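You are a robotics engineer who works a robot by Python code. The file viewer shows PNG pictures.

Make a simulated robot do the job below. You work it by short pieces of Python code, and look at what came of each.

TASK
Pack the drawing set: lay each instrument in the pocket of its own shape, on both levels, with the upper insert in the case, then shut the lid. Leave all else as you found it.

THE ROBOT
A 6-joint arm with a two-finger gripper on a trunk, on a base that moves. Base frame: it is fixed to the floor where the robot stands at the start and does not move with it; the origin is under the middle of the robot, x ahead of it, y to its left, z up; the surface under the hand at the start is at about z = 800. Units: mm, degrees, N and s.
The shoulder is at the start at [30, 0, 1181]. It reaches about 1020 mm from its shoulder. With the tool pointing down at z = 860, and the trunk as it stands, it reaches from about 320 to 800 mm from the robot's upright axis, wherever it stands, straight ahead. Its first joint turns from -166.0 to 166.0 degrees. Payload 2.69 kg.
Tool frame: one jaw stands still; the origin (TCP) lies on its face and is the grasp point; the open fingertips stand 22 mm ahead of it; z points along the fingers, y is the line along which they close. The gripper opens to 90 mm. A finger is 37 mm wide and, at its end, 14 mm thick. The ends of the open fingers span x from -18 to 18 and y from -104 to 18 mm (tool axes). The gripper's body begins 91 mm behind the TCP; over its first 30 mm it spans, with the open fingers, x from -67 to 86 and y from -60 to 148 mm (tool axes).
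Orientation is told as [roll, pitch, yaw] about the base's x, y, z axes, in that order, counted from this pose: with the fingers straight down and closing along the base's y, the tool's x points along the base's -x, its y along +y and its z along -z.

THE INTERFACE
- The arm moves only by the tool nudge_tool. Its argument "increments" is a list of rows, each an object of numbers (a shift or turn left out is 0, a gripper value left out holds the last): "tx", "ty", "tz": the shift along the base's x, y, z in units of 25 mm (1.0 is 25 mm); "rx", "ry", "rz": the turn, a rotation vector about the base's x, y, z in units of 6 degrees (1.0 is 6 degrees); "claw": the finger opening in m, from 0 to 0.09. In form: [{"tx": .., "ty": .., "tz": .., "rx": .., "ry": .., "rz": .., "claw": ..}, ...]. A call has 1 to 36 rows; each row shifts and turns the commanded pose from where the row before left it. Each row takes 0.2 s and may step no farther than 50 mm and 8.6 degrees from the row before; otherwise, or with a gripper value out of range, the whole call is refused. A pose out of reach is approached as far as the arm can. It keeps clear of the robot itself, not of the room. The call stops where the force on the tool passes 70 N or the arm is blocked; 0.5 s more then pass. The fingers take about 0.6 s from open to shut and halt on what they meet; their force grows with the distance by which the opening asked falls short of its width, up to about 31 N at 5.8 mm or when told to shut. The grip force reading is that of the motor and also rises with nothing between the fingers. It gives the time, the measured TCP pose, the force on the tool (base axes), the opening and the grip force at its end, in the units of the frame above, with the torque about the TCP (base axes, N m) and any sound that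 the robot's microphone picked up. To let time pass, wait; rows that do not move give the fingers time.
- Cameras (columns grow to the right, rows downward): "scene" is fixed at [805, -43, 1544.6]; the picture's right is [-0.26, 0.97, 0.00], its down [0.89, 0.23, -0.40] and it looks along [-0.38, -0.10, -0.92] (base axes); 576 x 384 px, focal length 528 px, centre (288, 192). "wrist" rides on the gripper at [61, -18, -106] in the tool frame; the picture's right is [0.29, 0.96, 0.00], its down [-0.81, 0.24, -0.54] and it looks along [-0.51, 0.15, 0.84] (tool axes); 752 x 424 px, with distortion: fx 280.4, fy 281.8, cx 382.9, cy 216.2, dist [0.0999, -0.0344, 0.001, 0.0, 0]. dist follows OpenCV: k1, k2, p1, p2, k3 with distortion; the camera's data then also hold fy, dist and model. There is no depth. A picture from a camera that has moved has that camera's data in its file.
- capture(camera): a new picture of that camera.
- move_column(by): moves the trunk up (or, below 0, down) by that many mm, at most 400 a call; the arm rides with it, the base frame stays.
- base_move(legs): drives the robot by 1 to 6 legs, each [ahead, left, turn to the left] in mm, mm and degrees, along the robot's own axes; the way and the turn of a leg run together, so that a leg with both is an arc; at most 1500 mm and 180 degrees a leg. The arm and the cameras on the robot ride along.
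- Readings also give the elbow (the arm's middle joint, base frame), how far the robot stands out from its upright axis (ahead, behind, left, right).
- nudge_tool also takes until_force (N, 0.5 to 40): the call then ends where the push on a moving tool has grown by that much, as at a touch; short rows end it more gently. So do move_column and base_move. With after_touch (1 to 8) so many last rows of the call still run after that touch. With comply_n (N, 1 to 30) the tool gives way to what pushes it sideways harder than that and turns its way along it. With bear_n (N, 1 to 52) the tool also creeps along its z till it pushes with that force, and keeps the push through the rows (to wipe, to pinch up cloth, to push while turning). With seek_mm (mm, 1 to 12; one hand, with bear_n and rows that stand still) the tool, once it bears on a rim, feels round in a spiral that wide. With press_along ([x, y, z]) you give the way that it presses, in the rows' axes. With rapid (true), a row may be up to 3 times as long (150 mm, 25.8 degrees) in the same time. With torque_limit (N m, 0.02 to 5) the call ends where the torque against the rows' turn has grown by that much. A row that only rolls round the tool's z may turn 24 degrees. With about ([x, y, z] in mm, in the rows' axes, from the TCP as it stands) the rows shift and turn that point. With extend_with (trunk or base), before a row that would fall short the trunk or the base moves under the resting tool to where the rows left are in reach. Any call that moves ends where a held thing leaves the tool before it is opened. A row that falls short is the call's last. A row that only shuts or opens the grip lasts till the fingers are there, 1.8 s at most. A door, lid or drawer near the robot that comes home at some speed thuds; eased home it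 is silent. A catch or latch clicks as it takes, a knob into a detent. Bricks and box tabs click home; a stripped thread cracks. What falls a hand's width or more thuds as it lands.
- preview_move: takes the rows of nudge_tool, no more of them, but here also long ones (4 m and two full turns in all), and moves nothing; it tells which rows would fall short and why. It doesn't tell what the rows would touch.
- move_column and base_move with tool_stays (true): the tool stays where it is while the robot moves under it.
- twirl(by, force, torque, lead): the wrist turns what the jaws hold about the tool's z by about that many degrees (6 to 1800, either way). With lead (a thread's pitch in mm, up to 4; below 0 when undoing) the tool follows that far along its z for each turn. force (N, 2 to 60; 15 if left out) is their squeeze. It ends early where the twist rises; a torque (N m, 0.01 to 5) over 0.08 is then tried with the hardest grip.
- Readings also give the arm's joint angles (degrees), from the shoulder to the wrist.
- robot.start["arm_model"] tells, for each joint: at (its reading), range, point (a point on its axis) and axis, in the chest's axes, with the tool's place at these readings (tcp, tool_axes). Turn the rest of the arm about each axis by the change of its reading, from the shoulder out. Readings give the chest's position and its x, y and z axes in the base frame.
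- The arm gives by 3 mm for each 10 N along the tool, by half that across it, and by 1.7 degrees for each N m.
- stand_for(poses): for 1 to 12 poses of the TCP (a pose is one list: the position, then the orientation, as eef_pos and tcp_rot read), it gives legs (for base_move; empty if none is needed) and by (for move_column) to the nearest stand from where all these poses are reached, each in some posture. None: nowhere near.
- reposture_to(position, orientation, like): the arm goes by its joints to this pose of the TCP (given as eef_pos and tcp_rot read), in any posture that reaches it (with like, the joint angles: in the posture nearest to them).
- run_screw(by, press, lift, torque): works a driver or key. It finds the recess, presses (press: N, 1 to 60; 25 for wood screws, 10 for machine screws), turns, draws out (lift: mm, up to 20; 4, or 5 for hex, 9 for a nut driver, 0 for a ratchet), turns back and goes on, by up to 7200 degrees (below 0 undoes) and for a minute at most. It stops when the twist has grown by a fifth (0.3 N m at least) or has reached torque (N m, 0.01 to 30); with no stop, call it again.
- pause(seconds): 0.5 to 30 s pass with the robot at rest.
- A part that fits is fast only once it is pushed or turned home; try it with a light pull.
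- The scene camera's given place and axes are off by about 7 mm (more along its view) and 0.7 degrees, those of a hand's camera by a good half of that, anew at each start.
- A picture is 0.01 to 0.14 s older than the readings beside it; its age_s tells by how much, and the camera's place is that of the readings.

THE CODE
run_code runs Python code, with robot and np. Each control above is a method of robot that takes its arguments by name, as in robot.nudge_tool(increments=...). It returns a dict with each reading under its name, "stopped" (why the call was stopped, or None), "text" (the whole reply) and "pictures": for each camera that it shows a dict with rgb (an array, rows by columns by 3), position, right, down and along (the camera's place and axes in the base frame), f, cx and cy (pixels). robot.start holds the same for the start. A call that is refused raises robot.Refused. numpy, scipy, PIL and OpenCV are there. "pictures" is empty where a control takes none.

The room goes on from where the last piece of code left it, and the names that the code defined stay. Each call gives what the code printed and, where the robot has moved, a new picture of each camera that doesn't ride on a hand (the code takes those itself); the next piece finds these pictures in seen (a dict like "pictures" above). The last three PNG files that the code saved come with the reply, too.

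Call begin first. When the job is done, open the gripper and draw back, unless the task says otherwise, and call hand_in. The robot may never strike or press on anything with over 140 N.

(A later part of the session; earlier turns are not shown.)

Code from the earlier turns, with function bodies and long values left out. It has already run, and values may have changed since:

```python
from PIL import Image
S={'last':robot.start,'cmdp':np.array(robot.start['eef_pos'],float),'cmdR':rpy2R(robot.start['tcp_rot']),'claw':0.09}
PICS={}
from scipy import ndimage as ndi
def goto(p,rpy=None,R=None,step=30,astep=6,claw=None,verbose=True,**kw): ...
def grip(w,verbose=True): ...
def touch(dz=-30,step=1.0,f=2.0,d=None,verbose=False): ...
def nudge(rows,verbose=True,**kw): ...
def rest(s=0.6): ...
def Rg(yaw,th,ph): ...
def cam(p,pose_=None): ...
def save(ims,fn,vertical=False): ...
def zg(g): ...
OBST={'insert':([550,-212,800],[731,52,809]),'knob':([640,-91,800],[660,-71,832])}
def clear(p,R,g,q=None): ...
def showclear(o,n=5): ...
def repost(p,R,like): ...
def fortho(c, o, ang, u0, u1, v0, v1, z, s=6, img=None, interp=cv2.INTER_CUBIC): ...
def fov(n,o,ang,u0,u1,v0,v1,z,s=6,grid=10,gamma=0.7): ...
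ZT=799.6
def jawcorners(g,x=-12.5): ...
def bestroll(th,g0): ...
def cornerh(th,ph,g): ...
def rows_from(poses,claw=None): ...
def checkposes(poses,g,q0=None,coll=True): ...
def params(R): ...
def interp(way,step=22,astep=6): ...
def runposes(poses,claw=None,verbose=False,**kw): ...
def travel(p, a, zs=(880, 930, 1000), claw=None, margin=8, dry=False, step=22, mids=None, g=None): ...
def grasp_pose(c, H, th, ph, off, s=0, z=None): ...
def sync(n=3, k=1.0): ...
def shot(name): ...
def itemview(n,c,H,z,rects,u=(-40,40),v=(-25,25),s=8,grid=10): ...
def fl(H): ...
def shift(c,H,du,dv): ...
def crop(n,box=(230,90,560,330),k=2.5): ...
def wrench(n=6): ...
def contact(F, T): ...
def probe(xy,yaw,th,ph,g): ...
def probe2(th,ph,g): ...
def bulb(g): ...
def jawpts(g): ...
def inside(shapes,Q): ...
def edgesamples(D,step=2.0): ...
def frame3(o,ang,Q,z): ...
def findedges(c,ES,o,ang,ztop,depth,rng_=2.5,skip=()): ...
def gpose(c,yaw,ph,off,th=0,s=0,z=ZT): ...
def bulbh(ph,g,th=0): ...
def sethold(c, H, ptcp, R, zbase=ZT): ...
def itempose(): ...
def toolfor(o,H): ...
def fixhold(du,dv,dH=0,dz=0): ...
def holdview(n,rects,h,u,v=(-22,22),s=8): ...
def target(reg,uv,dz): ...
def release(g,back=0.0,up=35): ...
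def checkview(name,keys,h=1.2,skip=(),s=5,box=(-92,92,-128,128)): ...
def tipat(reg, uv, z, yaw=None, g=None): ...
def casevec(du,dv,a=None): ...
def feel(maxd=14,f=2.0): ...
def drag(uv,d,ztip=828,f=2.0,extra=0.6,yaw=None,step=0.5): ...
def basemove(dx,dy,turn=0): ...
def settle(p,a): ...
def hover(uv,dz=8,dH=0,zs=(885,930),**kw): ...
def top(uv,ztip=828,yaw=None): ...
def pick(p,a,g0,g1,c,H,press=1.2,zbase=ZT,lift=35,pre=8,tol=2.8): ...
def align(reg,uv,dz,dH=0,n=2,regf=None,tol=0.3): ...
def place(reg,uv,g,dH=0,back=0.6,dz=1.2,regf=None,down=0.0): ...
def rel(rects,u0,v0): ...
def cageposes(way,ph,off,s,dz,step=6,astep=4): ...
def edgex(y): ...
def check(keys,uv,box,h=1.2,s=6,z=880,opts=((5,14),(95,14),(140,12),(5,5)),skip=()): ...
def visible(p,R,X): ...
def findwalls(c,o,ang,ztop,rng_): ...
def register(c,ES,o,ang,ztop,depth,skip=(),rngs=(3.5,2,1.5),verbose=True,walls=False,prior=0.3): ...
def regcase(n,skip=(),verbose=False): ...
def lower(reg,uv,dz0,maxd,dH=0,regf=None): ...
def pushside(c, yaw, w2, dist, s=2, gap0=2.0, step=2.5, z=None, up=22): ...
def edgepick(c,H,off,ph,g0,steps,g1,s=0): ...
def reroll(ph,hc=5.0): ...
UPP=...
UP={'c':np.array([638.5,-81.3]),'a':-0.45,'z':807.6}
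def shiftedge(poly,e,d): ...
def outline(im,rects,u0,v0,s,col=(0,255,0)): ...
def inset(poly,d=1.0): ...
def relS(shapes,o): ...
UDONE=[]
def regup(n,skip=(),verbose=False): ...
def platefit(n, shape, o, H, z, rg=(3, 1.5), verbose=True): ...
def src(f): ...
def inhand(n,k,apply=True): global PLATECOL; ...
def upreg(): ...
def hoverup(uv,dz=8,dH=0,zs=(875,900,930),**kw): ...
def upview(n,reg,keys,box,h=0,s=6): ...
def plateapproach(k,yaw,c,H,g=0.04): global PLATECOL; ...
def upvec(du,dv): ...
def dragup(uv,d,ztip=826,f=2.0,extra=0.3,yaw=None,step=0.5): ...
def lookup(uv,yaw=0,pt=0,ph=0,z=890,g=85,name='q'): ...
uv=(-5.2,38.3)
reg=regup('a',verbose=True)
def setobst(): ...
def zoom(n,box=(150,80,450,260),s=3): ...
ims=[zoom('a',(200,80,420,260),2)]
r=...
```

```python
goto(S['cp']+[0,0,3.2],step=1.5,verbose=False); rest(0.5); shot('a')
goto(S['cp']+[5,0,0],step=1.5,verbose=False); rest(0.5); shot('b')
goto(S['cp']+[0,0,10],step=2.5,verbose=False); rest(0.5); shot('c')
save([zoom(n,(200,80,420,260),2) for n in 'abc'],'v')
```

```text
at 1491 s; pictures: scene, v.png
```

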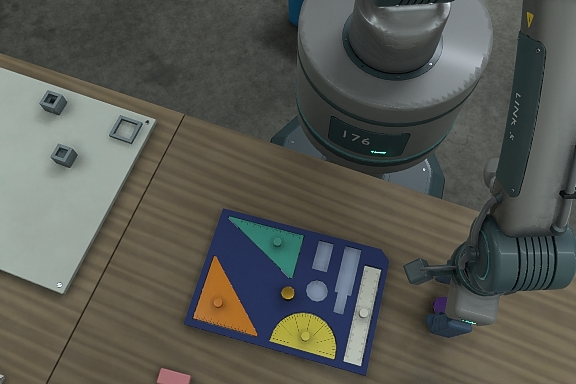

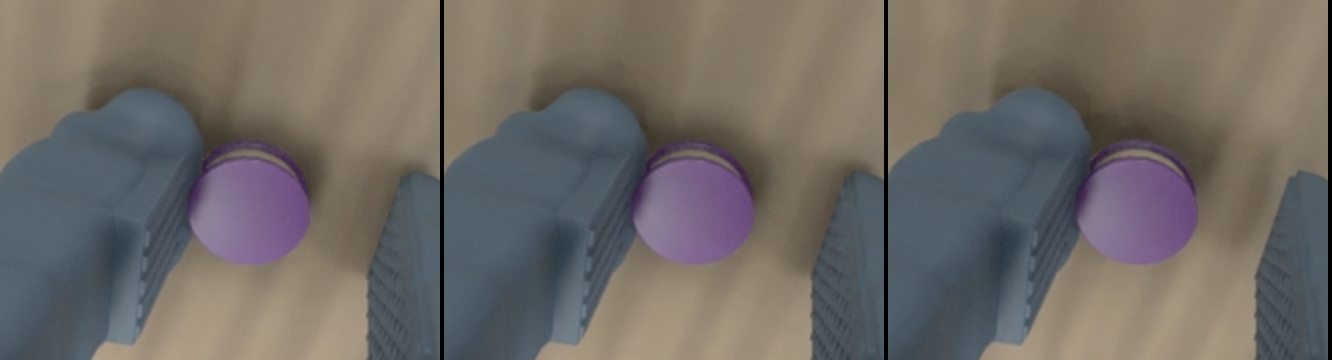

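```python
print([(ph,round(bulbh(ph,88),1)) for ph in (8,10,11,12)])
goto(S['cp']+[-35,0,8],R=Rg(90,0,10.5),step=5,verbose=False)
for g in (52,59,66,73,80,88): nudge([{'claw':g/1000}],verbose=False)
rest(0.5); shot('a')
r=touch(-28,step=0.7,f=2.0); r=rest(0.5); print(r['eef_pos'],r['mean force'],r['stopped']); shot('b')
goto(S['cp']+[0,0,0.5],verbose=False); goto(S['cp']+[8,0,0],step=1.5,verbose=False); rest(0.5); shot('c')
save([zoom(n,(100,80,320,260),2) for n in 'abc'],'v')
```

```text
[(8, np.float64(3.1)), (10, np.float64(-0.5)), (11, np.float64(-2.3)), (12, np.float64(-4.1))]
[560.1, 129.8, 821.9] [-0.16, 0.08, 0.15] None
at 1505 s; pictures: scene, v.png
```

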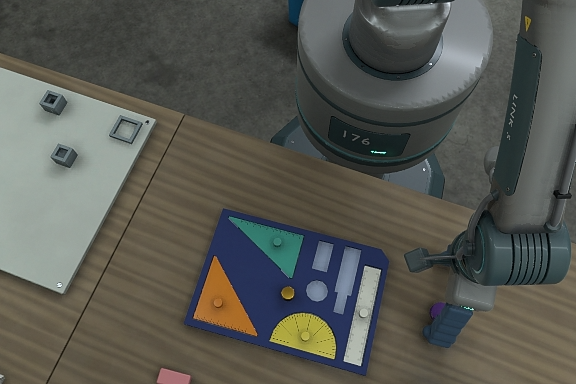

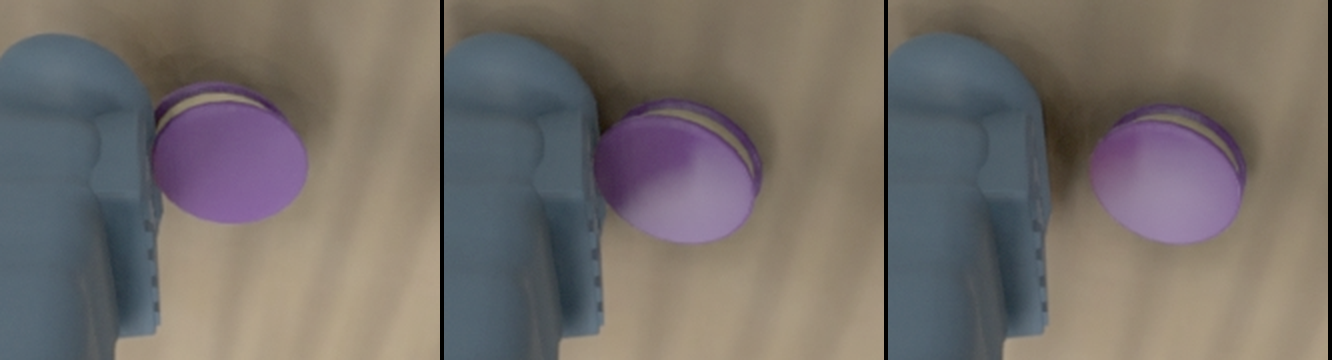

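```python
goto(S['cp']+[0,0,25],step=6,verbose=False); grip(50,False)
def circlefit(n,c,z,r=14,col=None):
    cm=cam(PICS[n]); s=6; im=fortho(cm,c,0,-35,35,-35,35,z,s).astype(float)
    m=(im[...,2]>im[...,1]*1.25)&(im[...,0]>im[...,1]*1.1); m=ndi.binary_opening(m,iterations=5); lab,nl=ndi.label(m); m=lab==(np.bincount(lab.ravel())[1:].argmax()+1)
    d=ndi.distance_transform_edt(ndi.binary_fill_holes(m)); i=np.unravel_index(d.argmax(),d.shape); print('r',d.max()/s)
    return np.array(c)+(np.array(i)+.5)/s-35
shot('a'); c=circlefit('a',[630,130],ZT+10.7); print(c)
yaw=90; H=0
p,a=gpose(c,yaw,6,15.4); goto(p+[0,0,25],R=Rg(*a),step=10,verbose=False); settle(p+[0,0,25],a); shot('a'); c=circlefit('a',c,ZT+10.7); print(c)
save([itemview('a',c,0,ZT+h,[(0,0,14)],(-25,25),(-25,25),9) for h in (0,10.7)],'v')
```

```text
r 2.3570226039551585
[640.25 117.75]
r 13.200378782444085
[632.83 128.  ]
at 1510 s; pictures: scene, v.png
```

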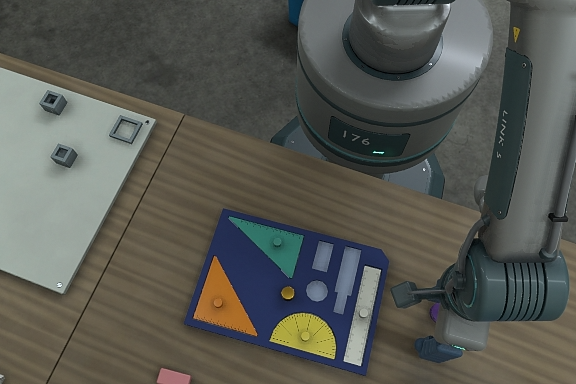

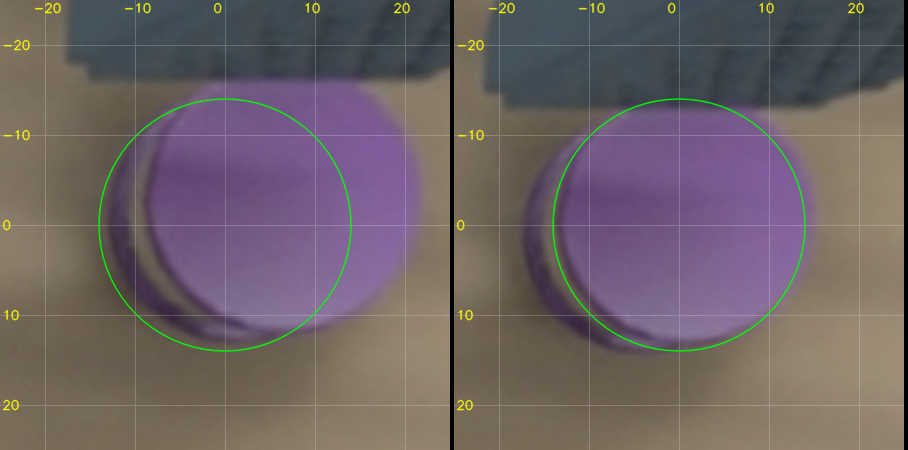

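```python
c=c+[-1.3,1.3]
p,a=gpose(c,yaw,6,15.5); R=Rg(*a)
goto(p+[0,0,20],verbose=False); grip(33,False); goto(p+[0,0,6],step=5,verbose=False)
r=touch(-10,step=0.6,f=2.0); r=rest(0.5); print(r['eef_pos'],p,r['mean force']); shot('h1')
goto(S['cp']+[0,0,0.8],verbose=False)
for g in (26.2,):
    grip(g,False); r=rest(0.6); print(r['eef_pos'],r['finger_gap'],r['grasp_force'],r['mean force'])
shot('h2'); z=(r['eef_pos'][2]+PICS['h2']['tcp_cam'][0][2])/2; print(z)
sethold(c,H,np.array([p[0],p[1],z]),R)
goto(S['cp']+[0,0,8],step=2,verbose=False); r=rest(0.5); print(r['finger_gap'],r['grasp_force']); shot('h3')
save([holdview(n,[(0,0,14)],10.7,(-25,25),(-25,25),9) for n in('h1','h2','h3')],'v')
```

```text
[618.8, 129.7, 821.2] [618.33 129.3  821.48] [0.13, 0.21, 0.73]
[619.0, 129.4, 823.8] 26.3 1.6 [-0.03, -0.51, 0.44]
823.497411169648
26.6 1.6
at 1520 s; pictures: scene, v.png
```

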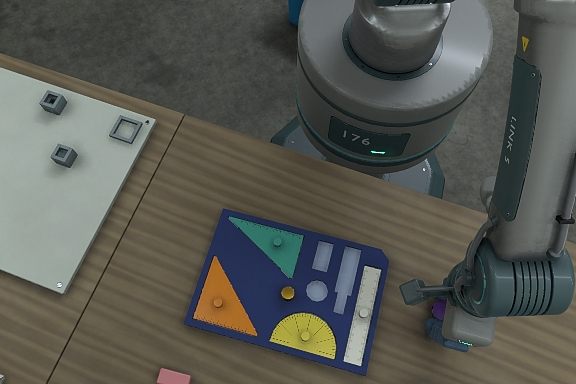

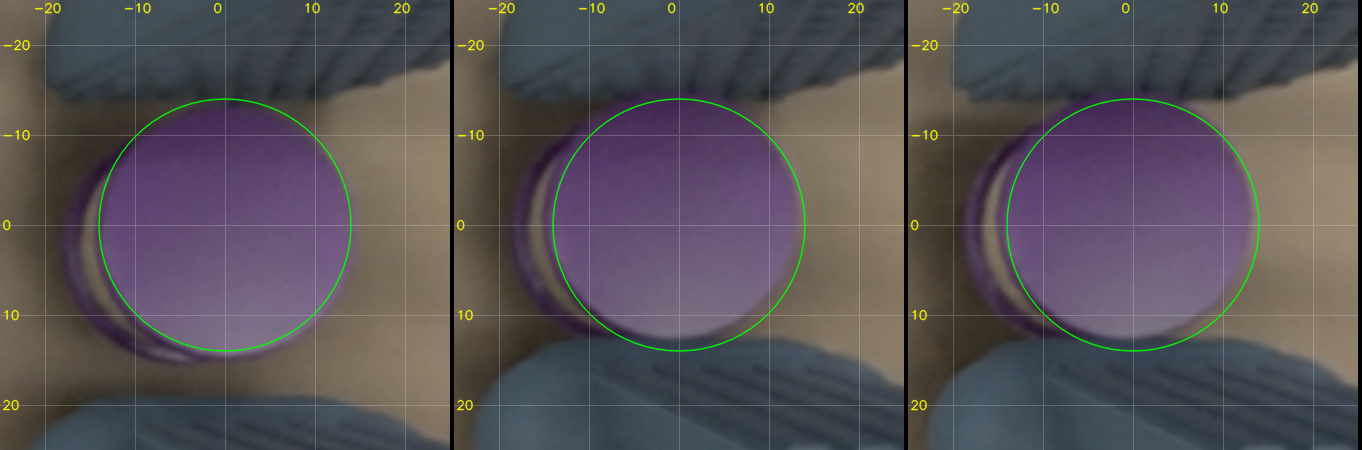

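```python
fixhold(-1.0,-0.6,0)
o,Ht=target(upreg(),uv,8); pt,Rt=toolfor(o,Ht); a=params(Rt); print(pt,a)
travel(pt,a,zs=(856,),step=8); settle(pt,a); shot('p'); print(S['last']['finger_gap'],S['last']['grasp_force']); reg=regup('p',verbose=True)
reg=align(reg,uv,1.5,0,3,regup); print(reg)
save([upview('p1',reg,UPP.keys(),(-40,30,5,75),0,8), holdview('p1',[(0,0,14)],10.7,(-25,25),(-25,25),9), holdview('p1',[(0,0,14)],1.5,(-25,25),(-25,25),9)],'v')
```

```text
[634.5  -43.53 839.7 ] [89.65  0.    6.  ]
26.6 1.6
reg [651.21 -83.31  -0.31 807.64] n 78 nu 13 wall u/v 0 0 mad 0.07
  residual [ 0.26 -0.54 -0.04] 0.07
  residual [ 0.21 -0.5  -0.1 ] 0.1
  residual [0.13 0.73 0.17] 0.04
[651.95 -83.56  -0.1  807.67  -0.09   0.  ]
at 1530 s; pictures: scene, v.png
```

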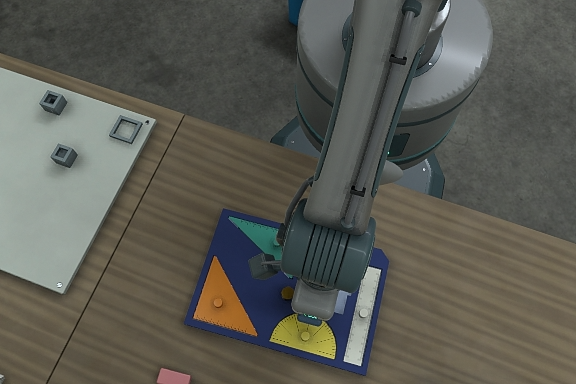

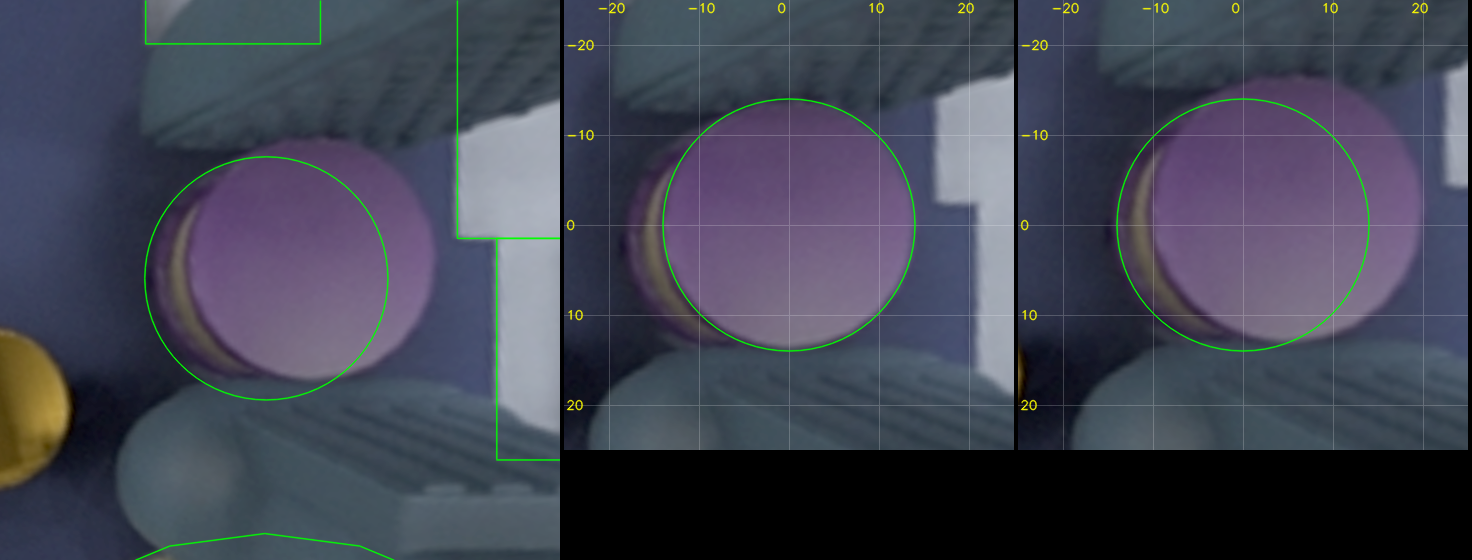

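```python
goto(S['cp']+[0.2,0.3,-2.0],step=1,verbose=False); r=rest(0.5); print(r['eef_pos'],r['mean force']); shot('a')
grip(33,False); r=rest(0.6); print(r['finger_gap'],r['mean force']); shot('b')
goto(S['cp']+[-0.6,0,2],step=1,verbose=False); goto(S['cp']+[0,0,12],step=3,verbose=False); rest(0.5); shot('c')
save([zoom(n,(230,80,450,260),2) for n in 'abc'],'v')
```

```text
[635.8, -44.8, 830.4] [-0.41, 0.09, 0.05]
32.7 [0.08, 0.11, 0.08]
at 1536 s; pictures: scene, v.png
```

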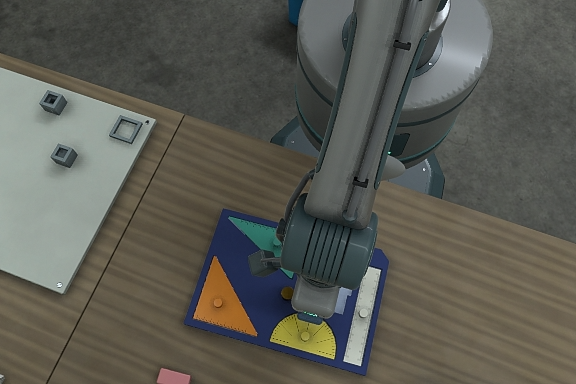

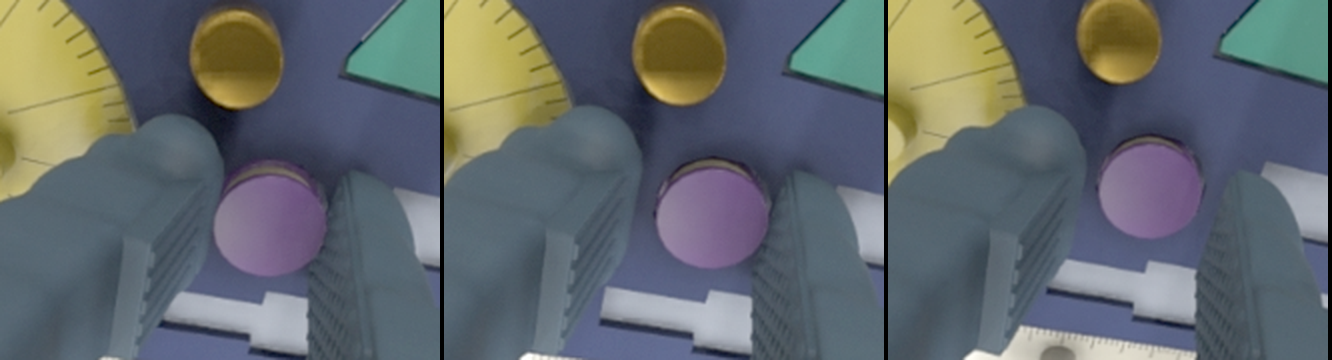

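```python
UDONE.append('spool')
goto(S['cp']+[0,0,25],step=8,claw=0.06,verbose=False); sync(k=0.6); shot('q'); reg=regup('q',verbose=True)
UP['c']=np.array(reg[:2]); UP['a']=float(reg[2]); setobst()
save([upview('q',reg,['spool'],(-30,20,13,63),0,10),upview('q',reg,['spool'],(-30,20,13,63),6.7,10)],'w')
k='sand'; c=np.array([860,-258.]); H=-91.8; yaw=H
p,a=gpose(c,yaw,10,13.2); print(showclear(clear(p,Rg(*a),24),4))
travel(p+[0,0,30],a,claw=0.05); settle(p+[0,0,30],a); shot('a')
SAND=[(-34,34,-11,11),(34,62,-6,6)]
save([np.rot90(itemview('a',c,H,ZT+h,SAND,(-45,72),(-22,22),9)) for h in (0,8,10)],'v',True)
```

```text
reg [651.88 -83.24  -0.3  807.71] n 106 nu 27 wall u/v 0 0 mad 0.06
[(('jaw', 'table'), -1.2), (('fix', 'table'), 0.0), (('body', 'back'), 66.5), (('body', 'rcard'), 75.6)]
at 1545 s; pictures: scene, w.png, v.png
```

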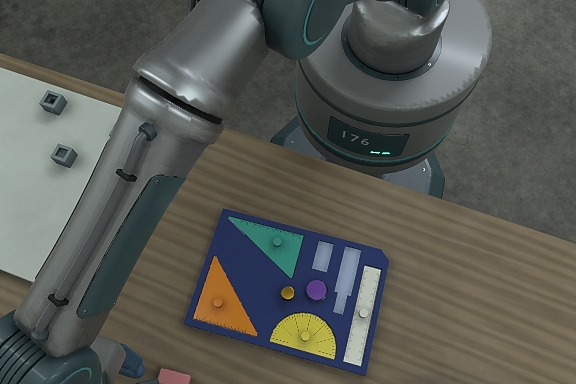

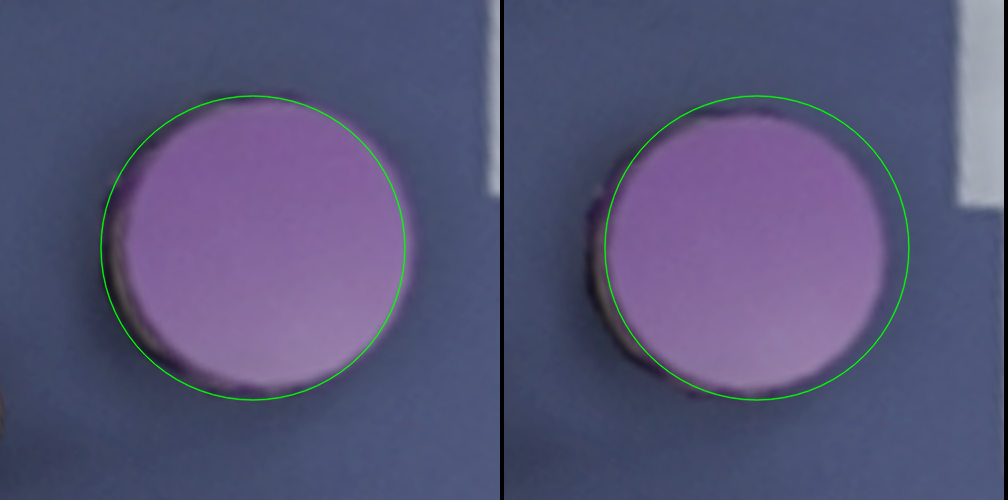

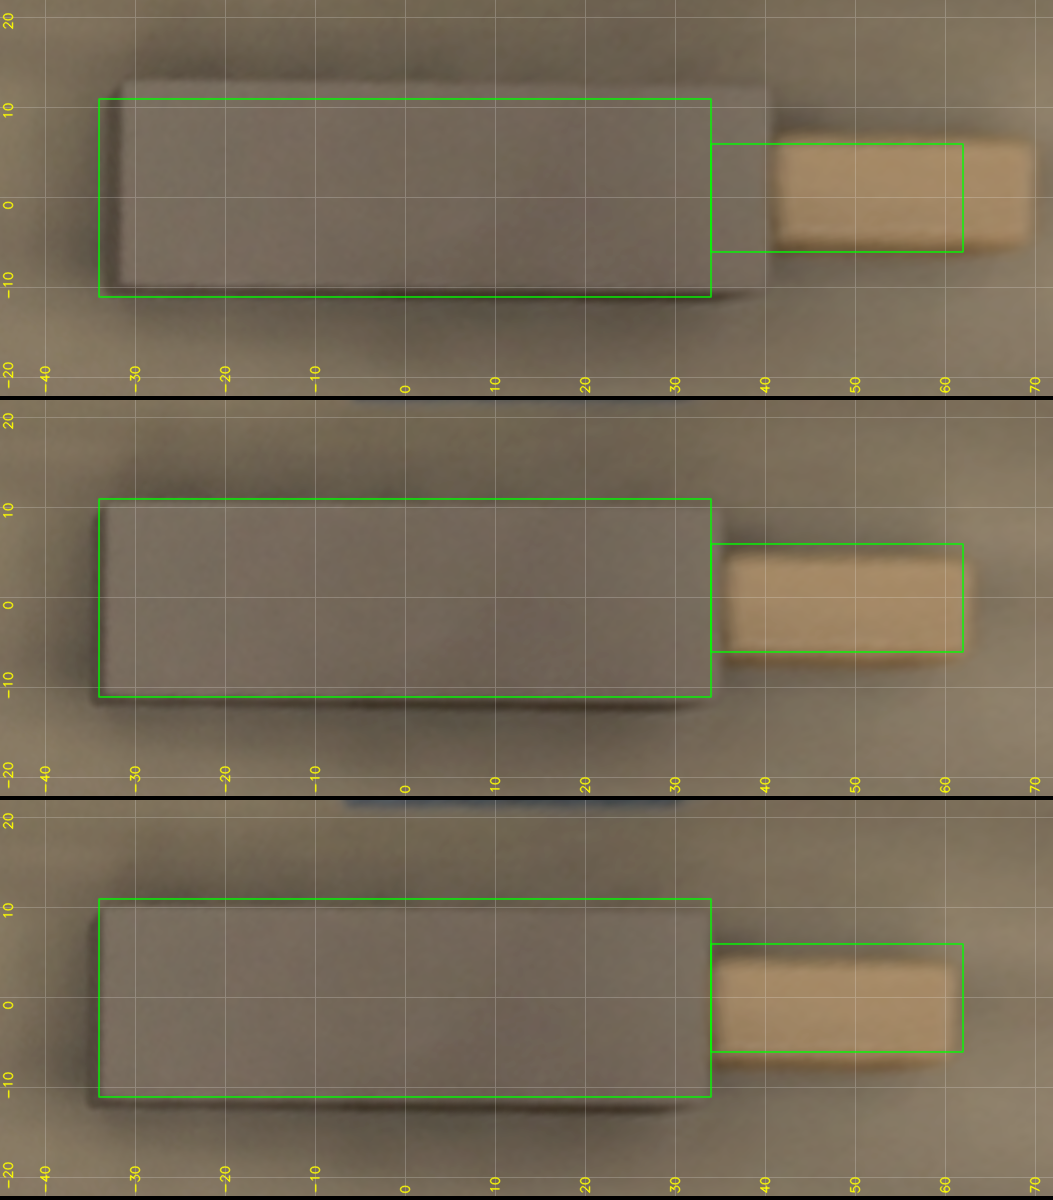

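```python
c=shift(c,H,0.9,-0.4); H=H-0.55; yaw=H
SAND=[(-34,34,-11,11),(34,61,-6,6)]
p,a=gpose(c,yaw,10,12.7,s=4)
pick(p,a,25,16.5,c,H,press=3,lift=25,tol=3.2)
save([np.rot90(holdview(n,SAND,8,(-45,72),(-22,22),9)) for n in('h1','h2','h3')],'v',True)
```

```text
touch z 822.4 avg 822.15 planned 821.27 gap 20.6 gf 20.7 F [-2.91, 0.67, 5.97]
lifted: gap 20.6 gf 20.0 None
at 1556 s; pictures: scene, v.png
```

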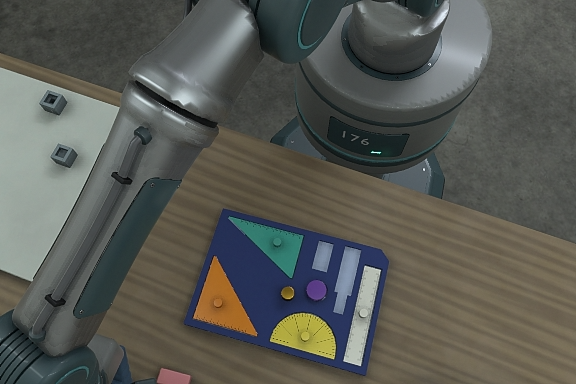

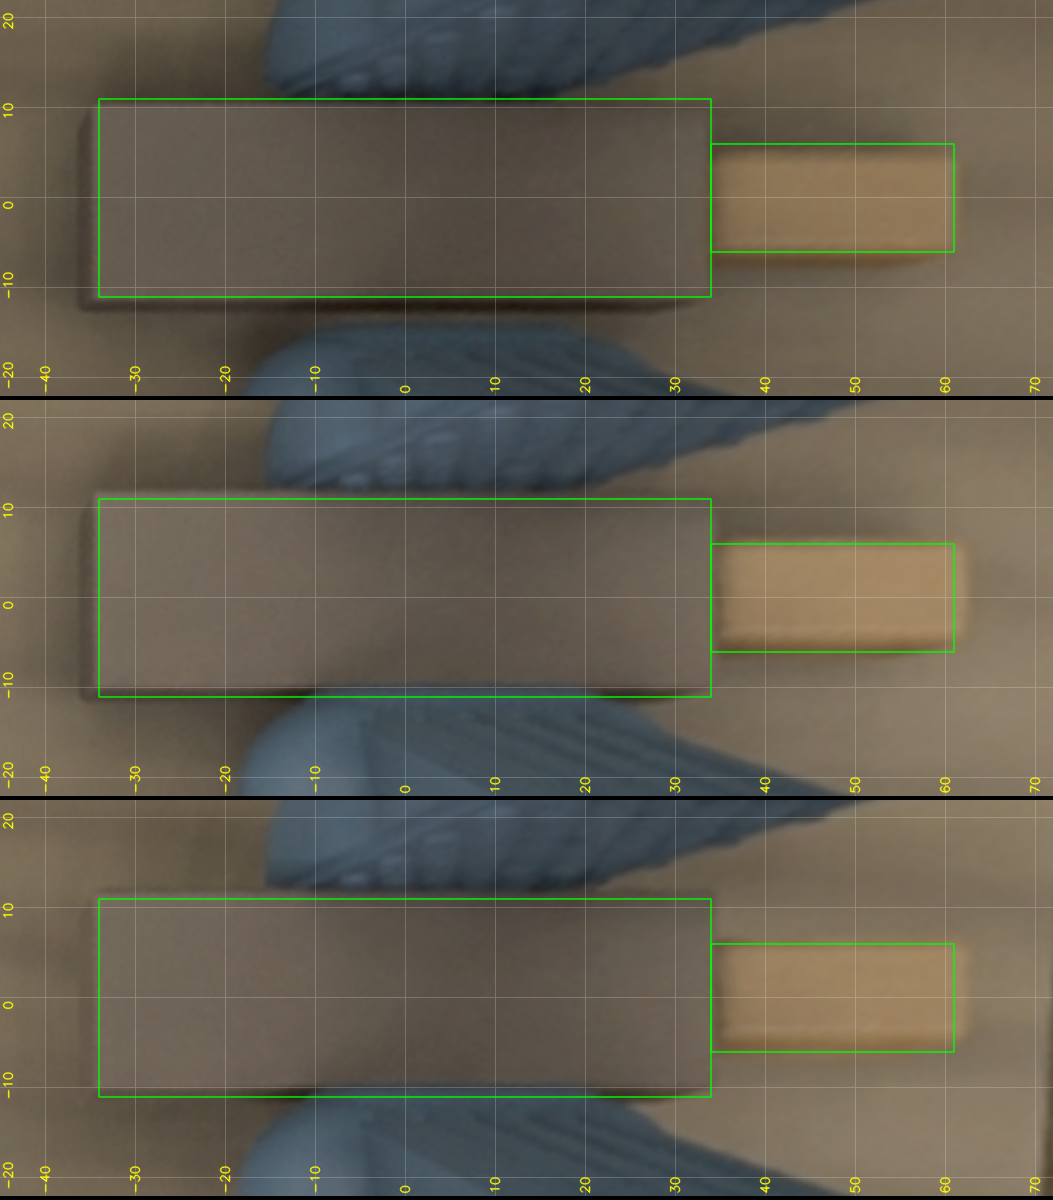

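```python
fixhold(0,0.65,-0.1)
uv=(-45.25,74.1)
reg=hoverup(uv,12)
reg=align(reg,uv,1.5,0,3,regup); print(reg)
save([np.rot90(upview('p1',reg,UPP.keys(),(-90,27,52,96),0,9)), np.rot90(holdview('p1',SAND,8,(-45,72),(-22,22),9)), np.rot90(holdview('p1',SAND,0,(-45,72),(-22,22),9))],'v',True)
```

```text
[611.   -0.7 842.3] [-0.2 -0.  10. ] [(('jaw', 'insert'), 10.2), (('fix', 'insert'), 11.7), (('jaw', 'table'), 19.6), (('fix', 'table'), 21.1)]
gap 20.6
reg [652.2  -82.92  -0.52 808.32] n 47 nu 8 wall u/v 0 0 mad 0.03
  residual [-0.49  0.03  0.35] 0.01
  residual [-0.66  0.11  0.26] 0.19
  residual [-0.18 -0.18 -1.  ] -0.31
[650.72 -83.03  -0.61 807.93  -0.07   0.  ]
at 1566 s; pictures: scene, v.png
```

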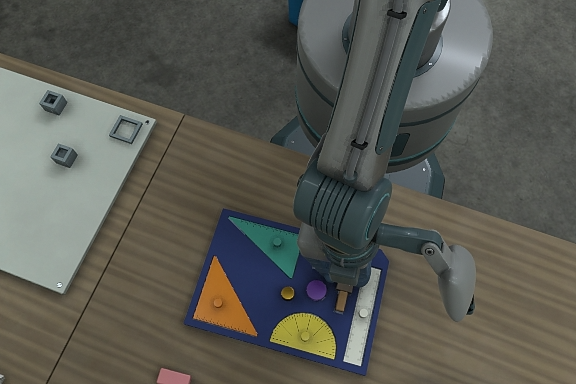

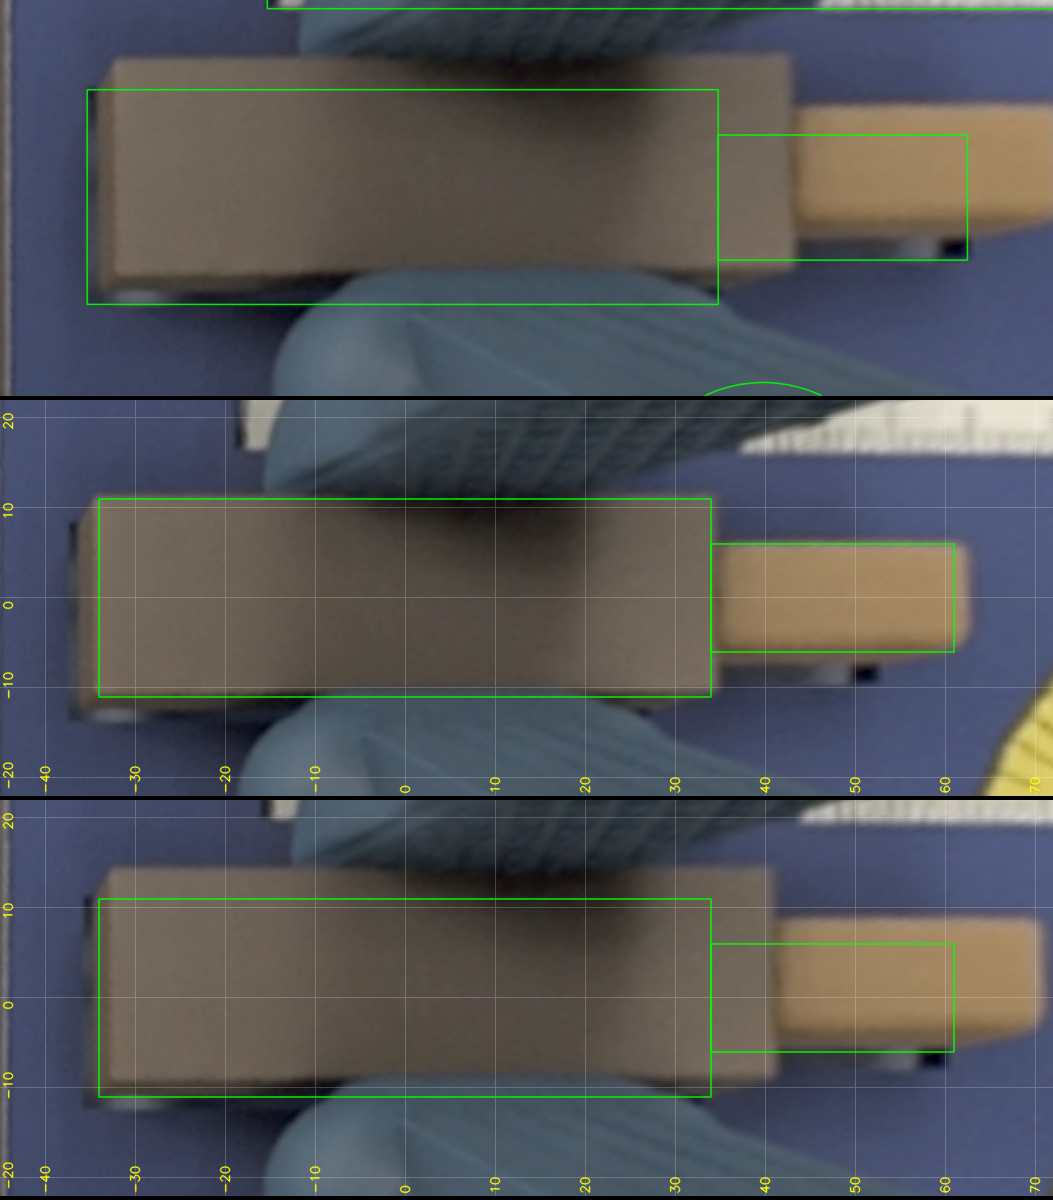

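```python
o,Ht=target(reg,uv,1.6); pt,Rt=toolfor(o,Ht); goto(pt,R=Rt,verbose=False); r=rest(0.5); print(r['mean force']); shot('p1'); reg=regup('p1',verbose=True); print(itempose()[0]-target(reg,uv,0)[0],itempose()[1]-reg[2])
release(25,0.6,up=45)
grip(60,False); sync(k=0.6); shot('q'); reg=regup('q',skip=['sand'],verbose=True)
save([np.rot90(upview('q',reg,['sand'],(-90,27,52,96),h,9)) for h in (0,4.2)],'v',True)
```

```text
[-0.27, -0.49, -0.29]
reg [651.06 -82.89  -0.48 808.07] n 26 nu 6 wall u/v 0 0 mad 0.05
[-0.16 -0.04  1.46] -0.13221058278179287
reg [651.86 -83.16  -0.46 807.93] n 56 nu 17 wall u/v 0 0 mad 0.05
at 1573 s; pictures: scene, v.png
```

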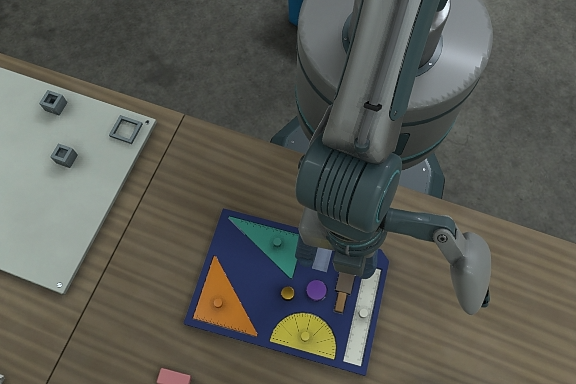

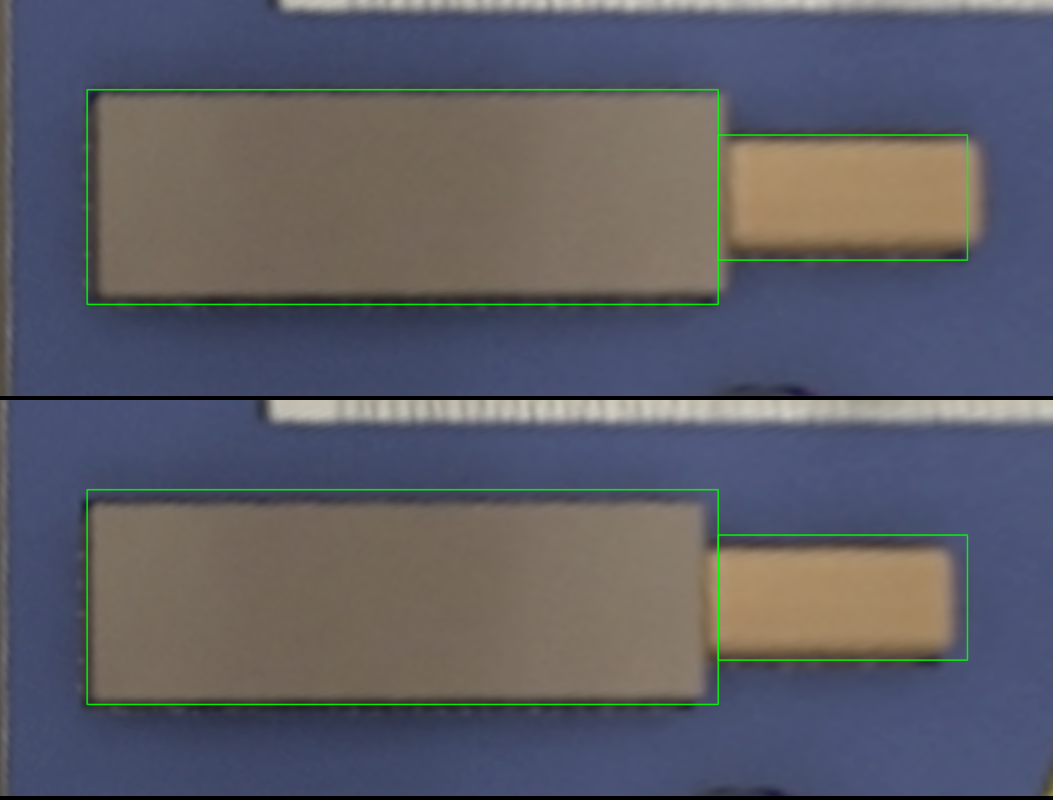

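```python
UDONE.append('sand')
k='eraser'; c=np.array([810,-199.5]); H=-90; yaw=H
p,a=gpose(c,yaw,11,12.2); print(showclear(clear(p,Rg(*a),24),4))
travel(p+[0,0,30],a,claw=0.05); settle(p+[0,0,30],a); shot('a')
ERA=[(-21,21,-10,10)]
save([itemview('a',c,H,ZT+h,ERA,(-32,32),(-22,22),9) for h in (0,8,10)],'v')
```

```text
[(('jaw', 'table'), -1.9), (('fix', 'table'), 0.0), (('jaw', 'insert'), 29.8), (('body', 'insert'), 73.6)]
at 1578 s; pictures: scene, v.png
```

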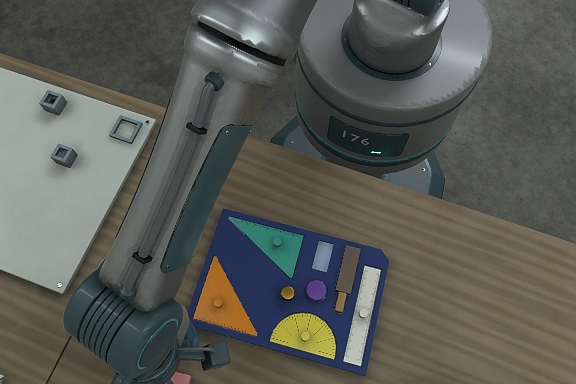

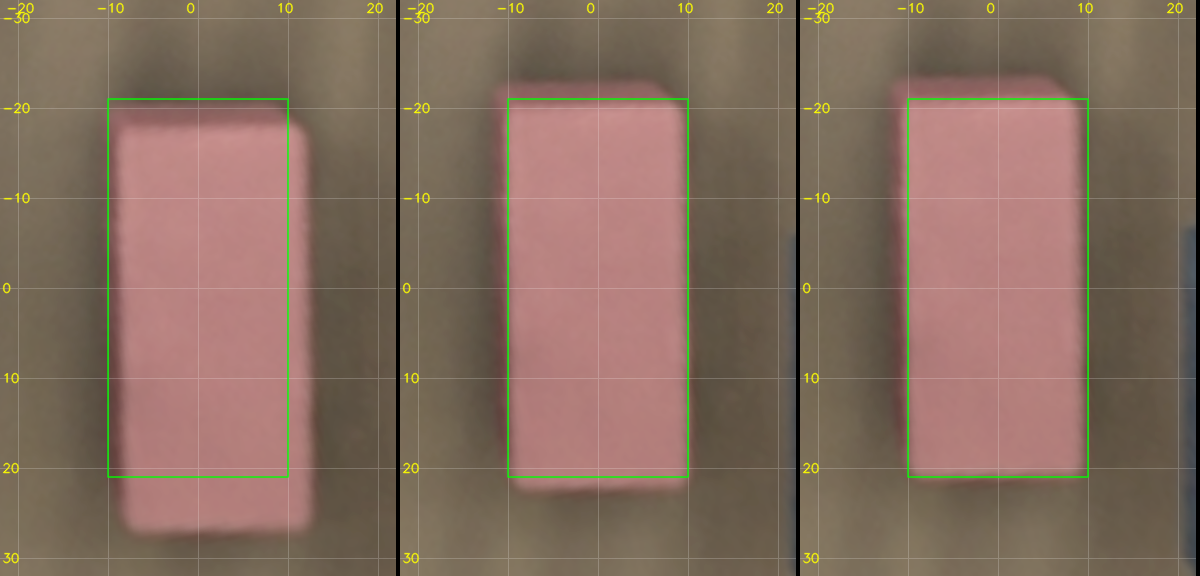

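```python
c=shift(c,H,0.1,-0.4); H=H+0.7; yaw=H
p,a=gpose(c,yaw,11,12.2)
pick(p,a,24,16.5,c,H,press=2.5,lift=25,tol=3.3)
save([holdview(n,ERA,10,(-32,32),(-22,22),9) for n in('h1','h2','h3')],'v')
```

```text
touch z 824.3 avg 822.35 planned 821.2 gap 18.8 gf 12.7 F [-0.31, -0.02, 3.52]
lifted: gap 18.8 gf 11.8 None
at 1588 s; pictures: scene, v.png
```

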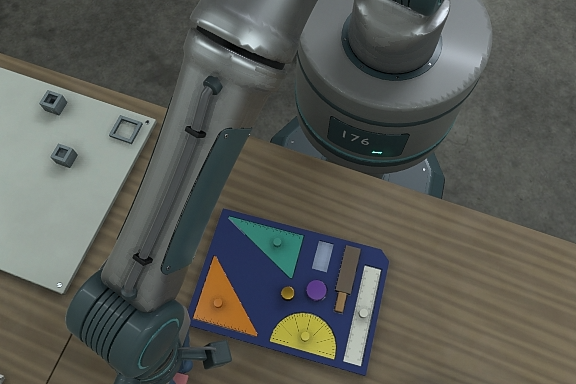

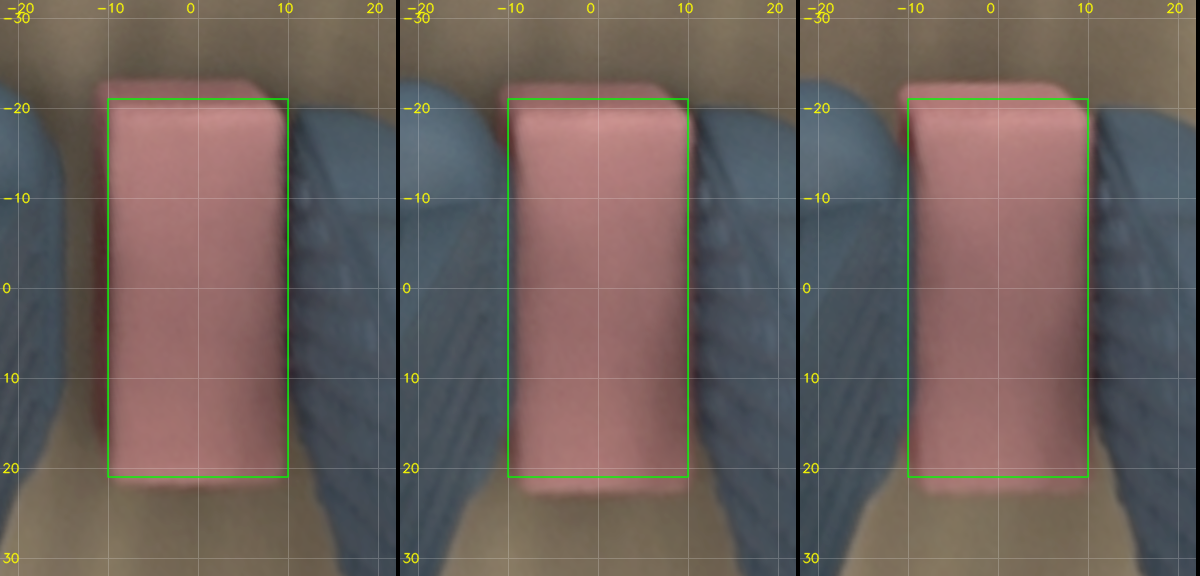

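```python
fixhold(0.8,0.6,0,0.9)
uv=(-56.45,34.1)
reg=hoverup(uv,14)
UP['c']=np.array(reg[:2]) if False else UP['c']
print(reg)
save([upview('p',reg,UPP.keys(),(-92,10,-10,100),0,7), holdview('p',ERA,10,(-32,32),(-22,22),9)],'v')
```

```text
[594.8 -41.4 843.7] [-0.3 -0.  11. ] [(('jaw', 'insert'), 11.6), (('fix', 'insert'), 13.1), (('jaw', 'table'), 21.0), (('fix', 'table'), 22.5)]
gap 18.8
few edges 2
[651.88 -83.24  -0.3  807.8    0.     0.  ]
at 1594 s; pictures: scene, v.png
```

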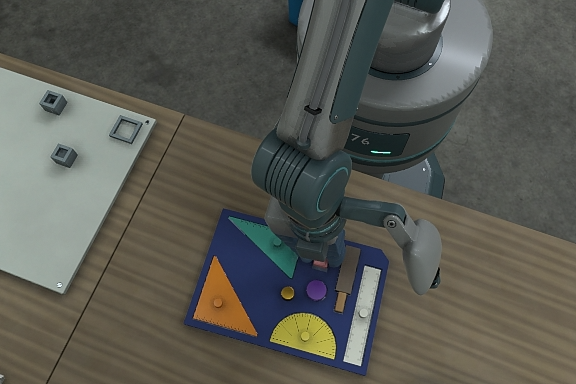

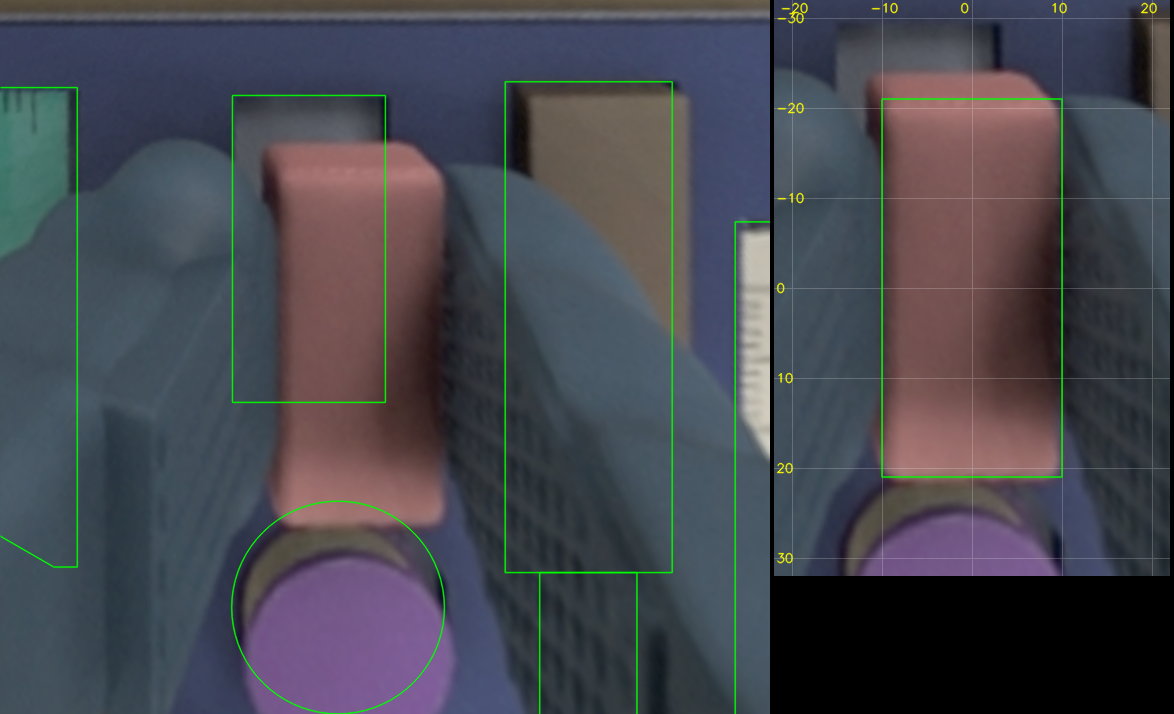

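```python
reg=np.array([652.1,-82.85,-0.4,807.9])
o,Ht=target(reg,uv,2.2); pt,Rt=toolfor(o,Ht); goto(pt,R=Rt,step=3,verbose=False); r=rest(0.5); print(r['mean force'],r['eef_pos'],pt); shot('p1')
save([upview('p1',reg,UPP.keys(),(-92,10,-10,100),0,8), holdview('p1',ERA,0,(-32,32),(-22,22),9)],'v')
```

```text
[0.04, 0.24, -0.07] [595.3, -41.5, 832.0] [595.14 -40.95 831.95]
at 1595 s; pictures: scene, v.png
```

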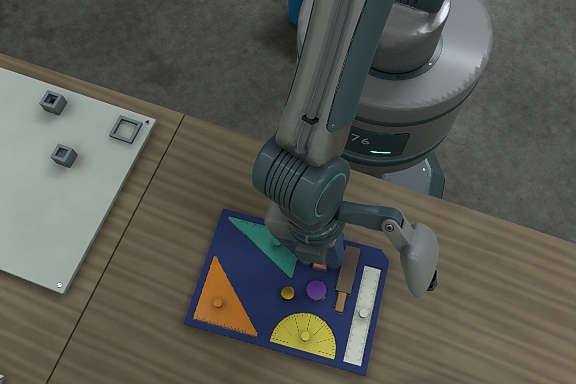

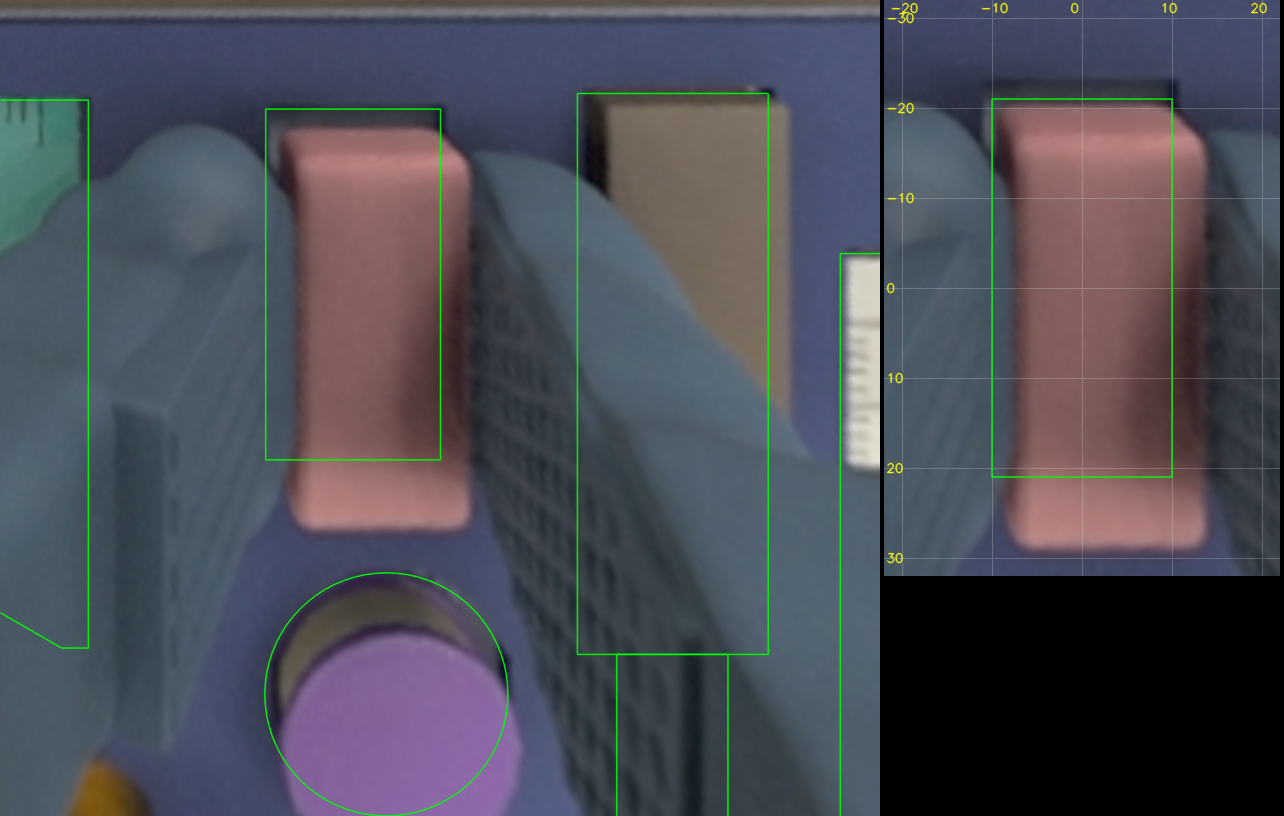

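```python
goto(S['cp']+[-0.4,0.55,-0.6],verbose=False); r=rest(0.5); print(r['mean force'])
release(23.5,0.5,up=45)
p,a=gpose(frame3(UP['c'],UP['a'],np.array([-56.3,0]),0)[:2],-10,15,9.6,z=ZT+7); travel(p+[0,0,60],a,claw=0.085); sync(k=0.6); shot('q')
reg=np.array([*UP['c'],UP['a'],807.8])
save([upview('q',reg,UPP.keys(),(-92,92,-132,132),0,5)],'v')
save([upview('q',reg,['eraser'],(-85,-25,14,54),h,10) for h in (0,6.2)],'w')
```

```text
[0.1, 0.64, -0.1]
at 1603 s; pictures: scene, v.png, w.png
```

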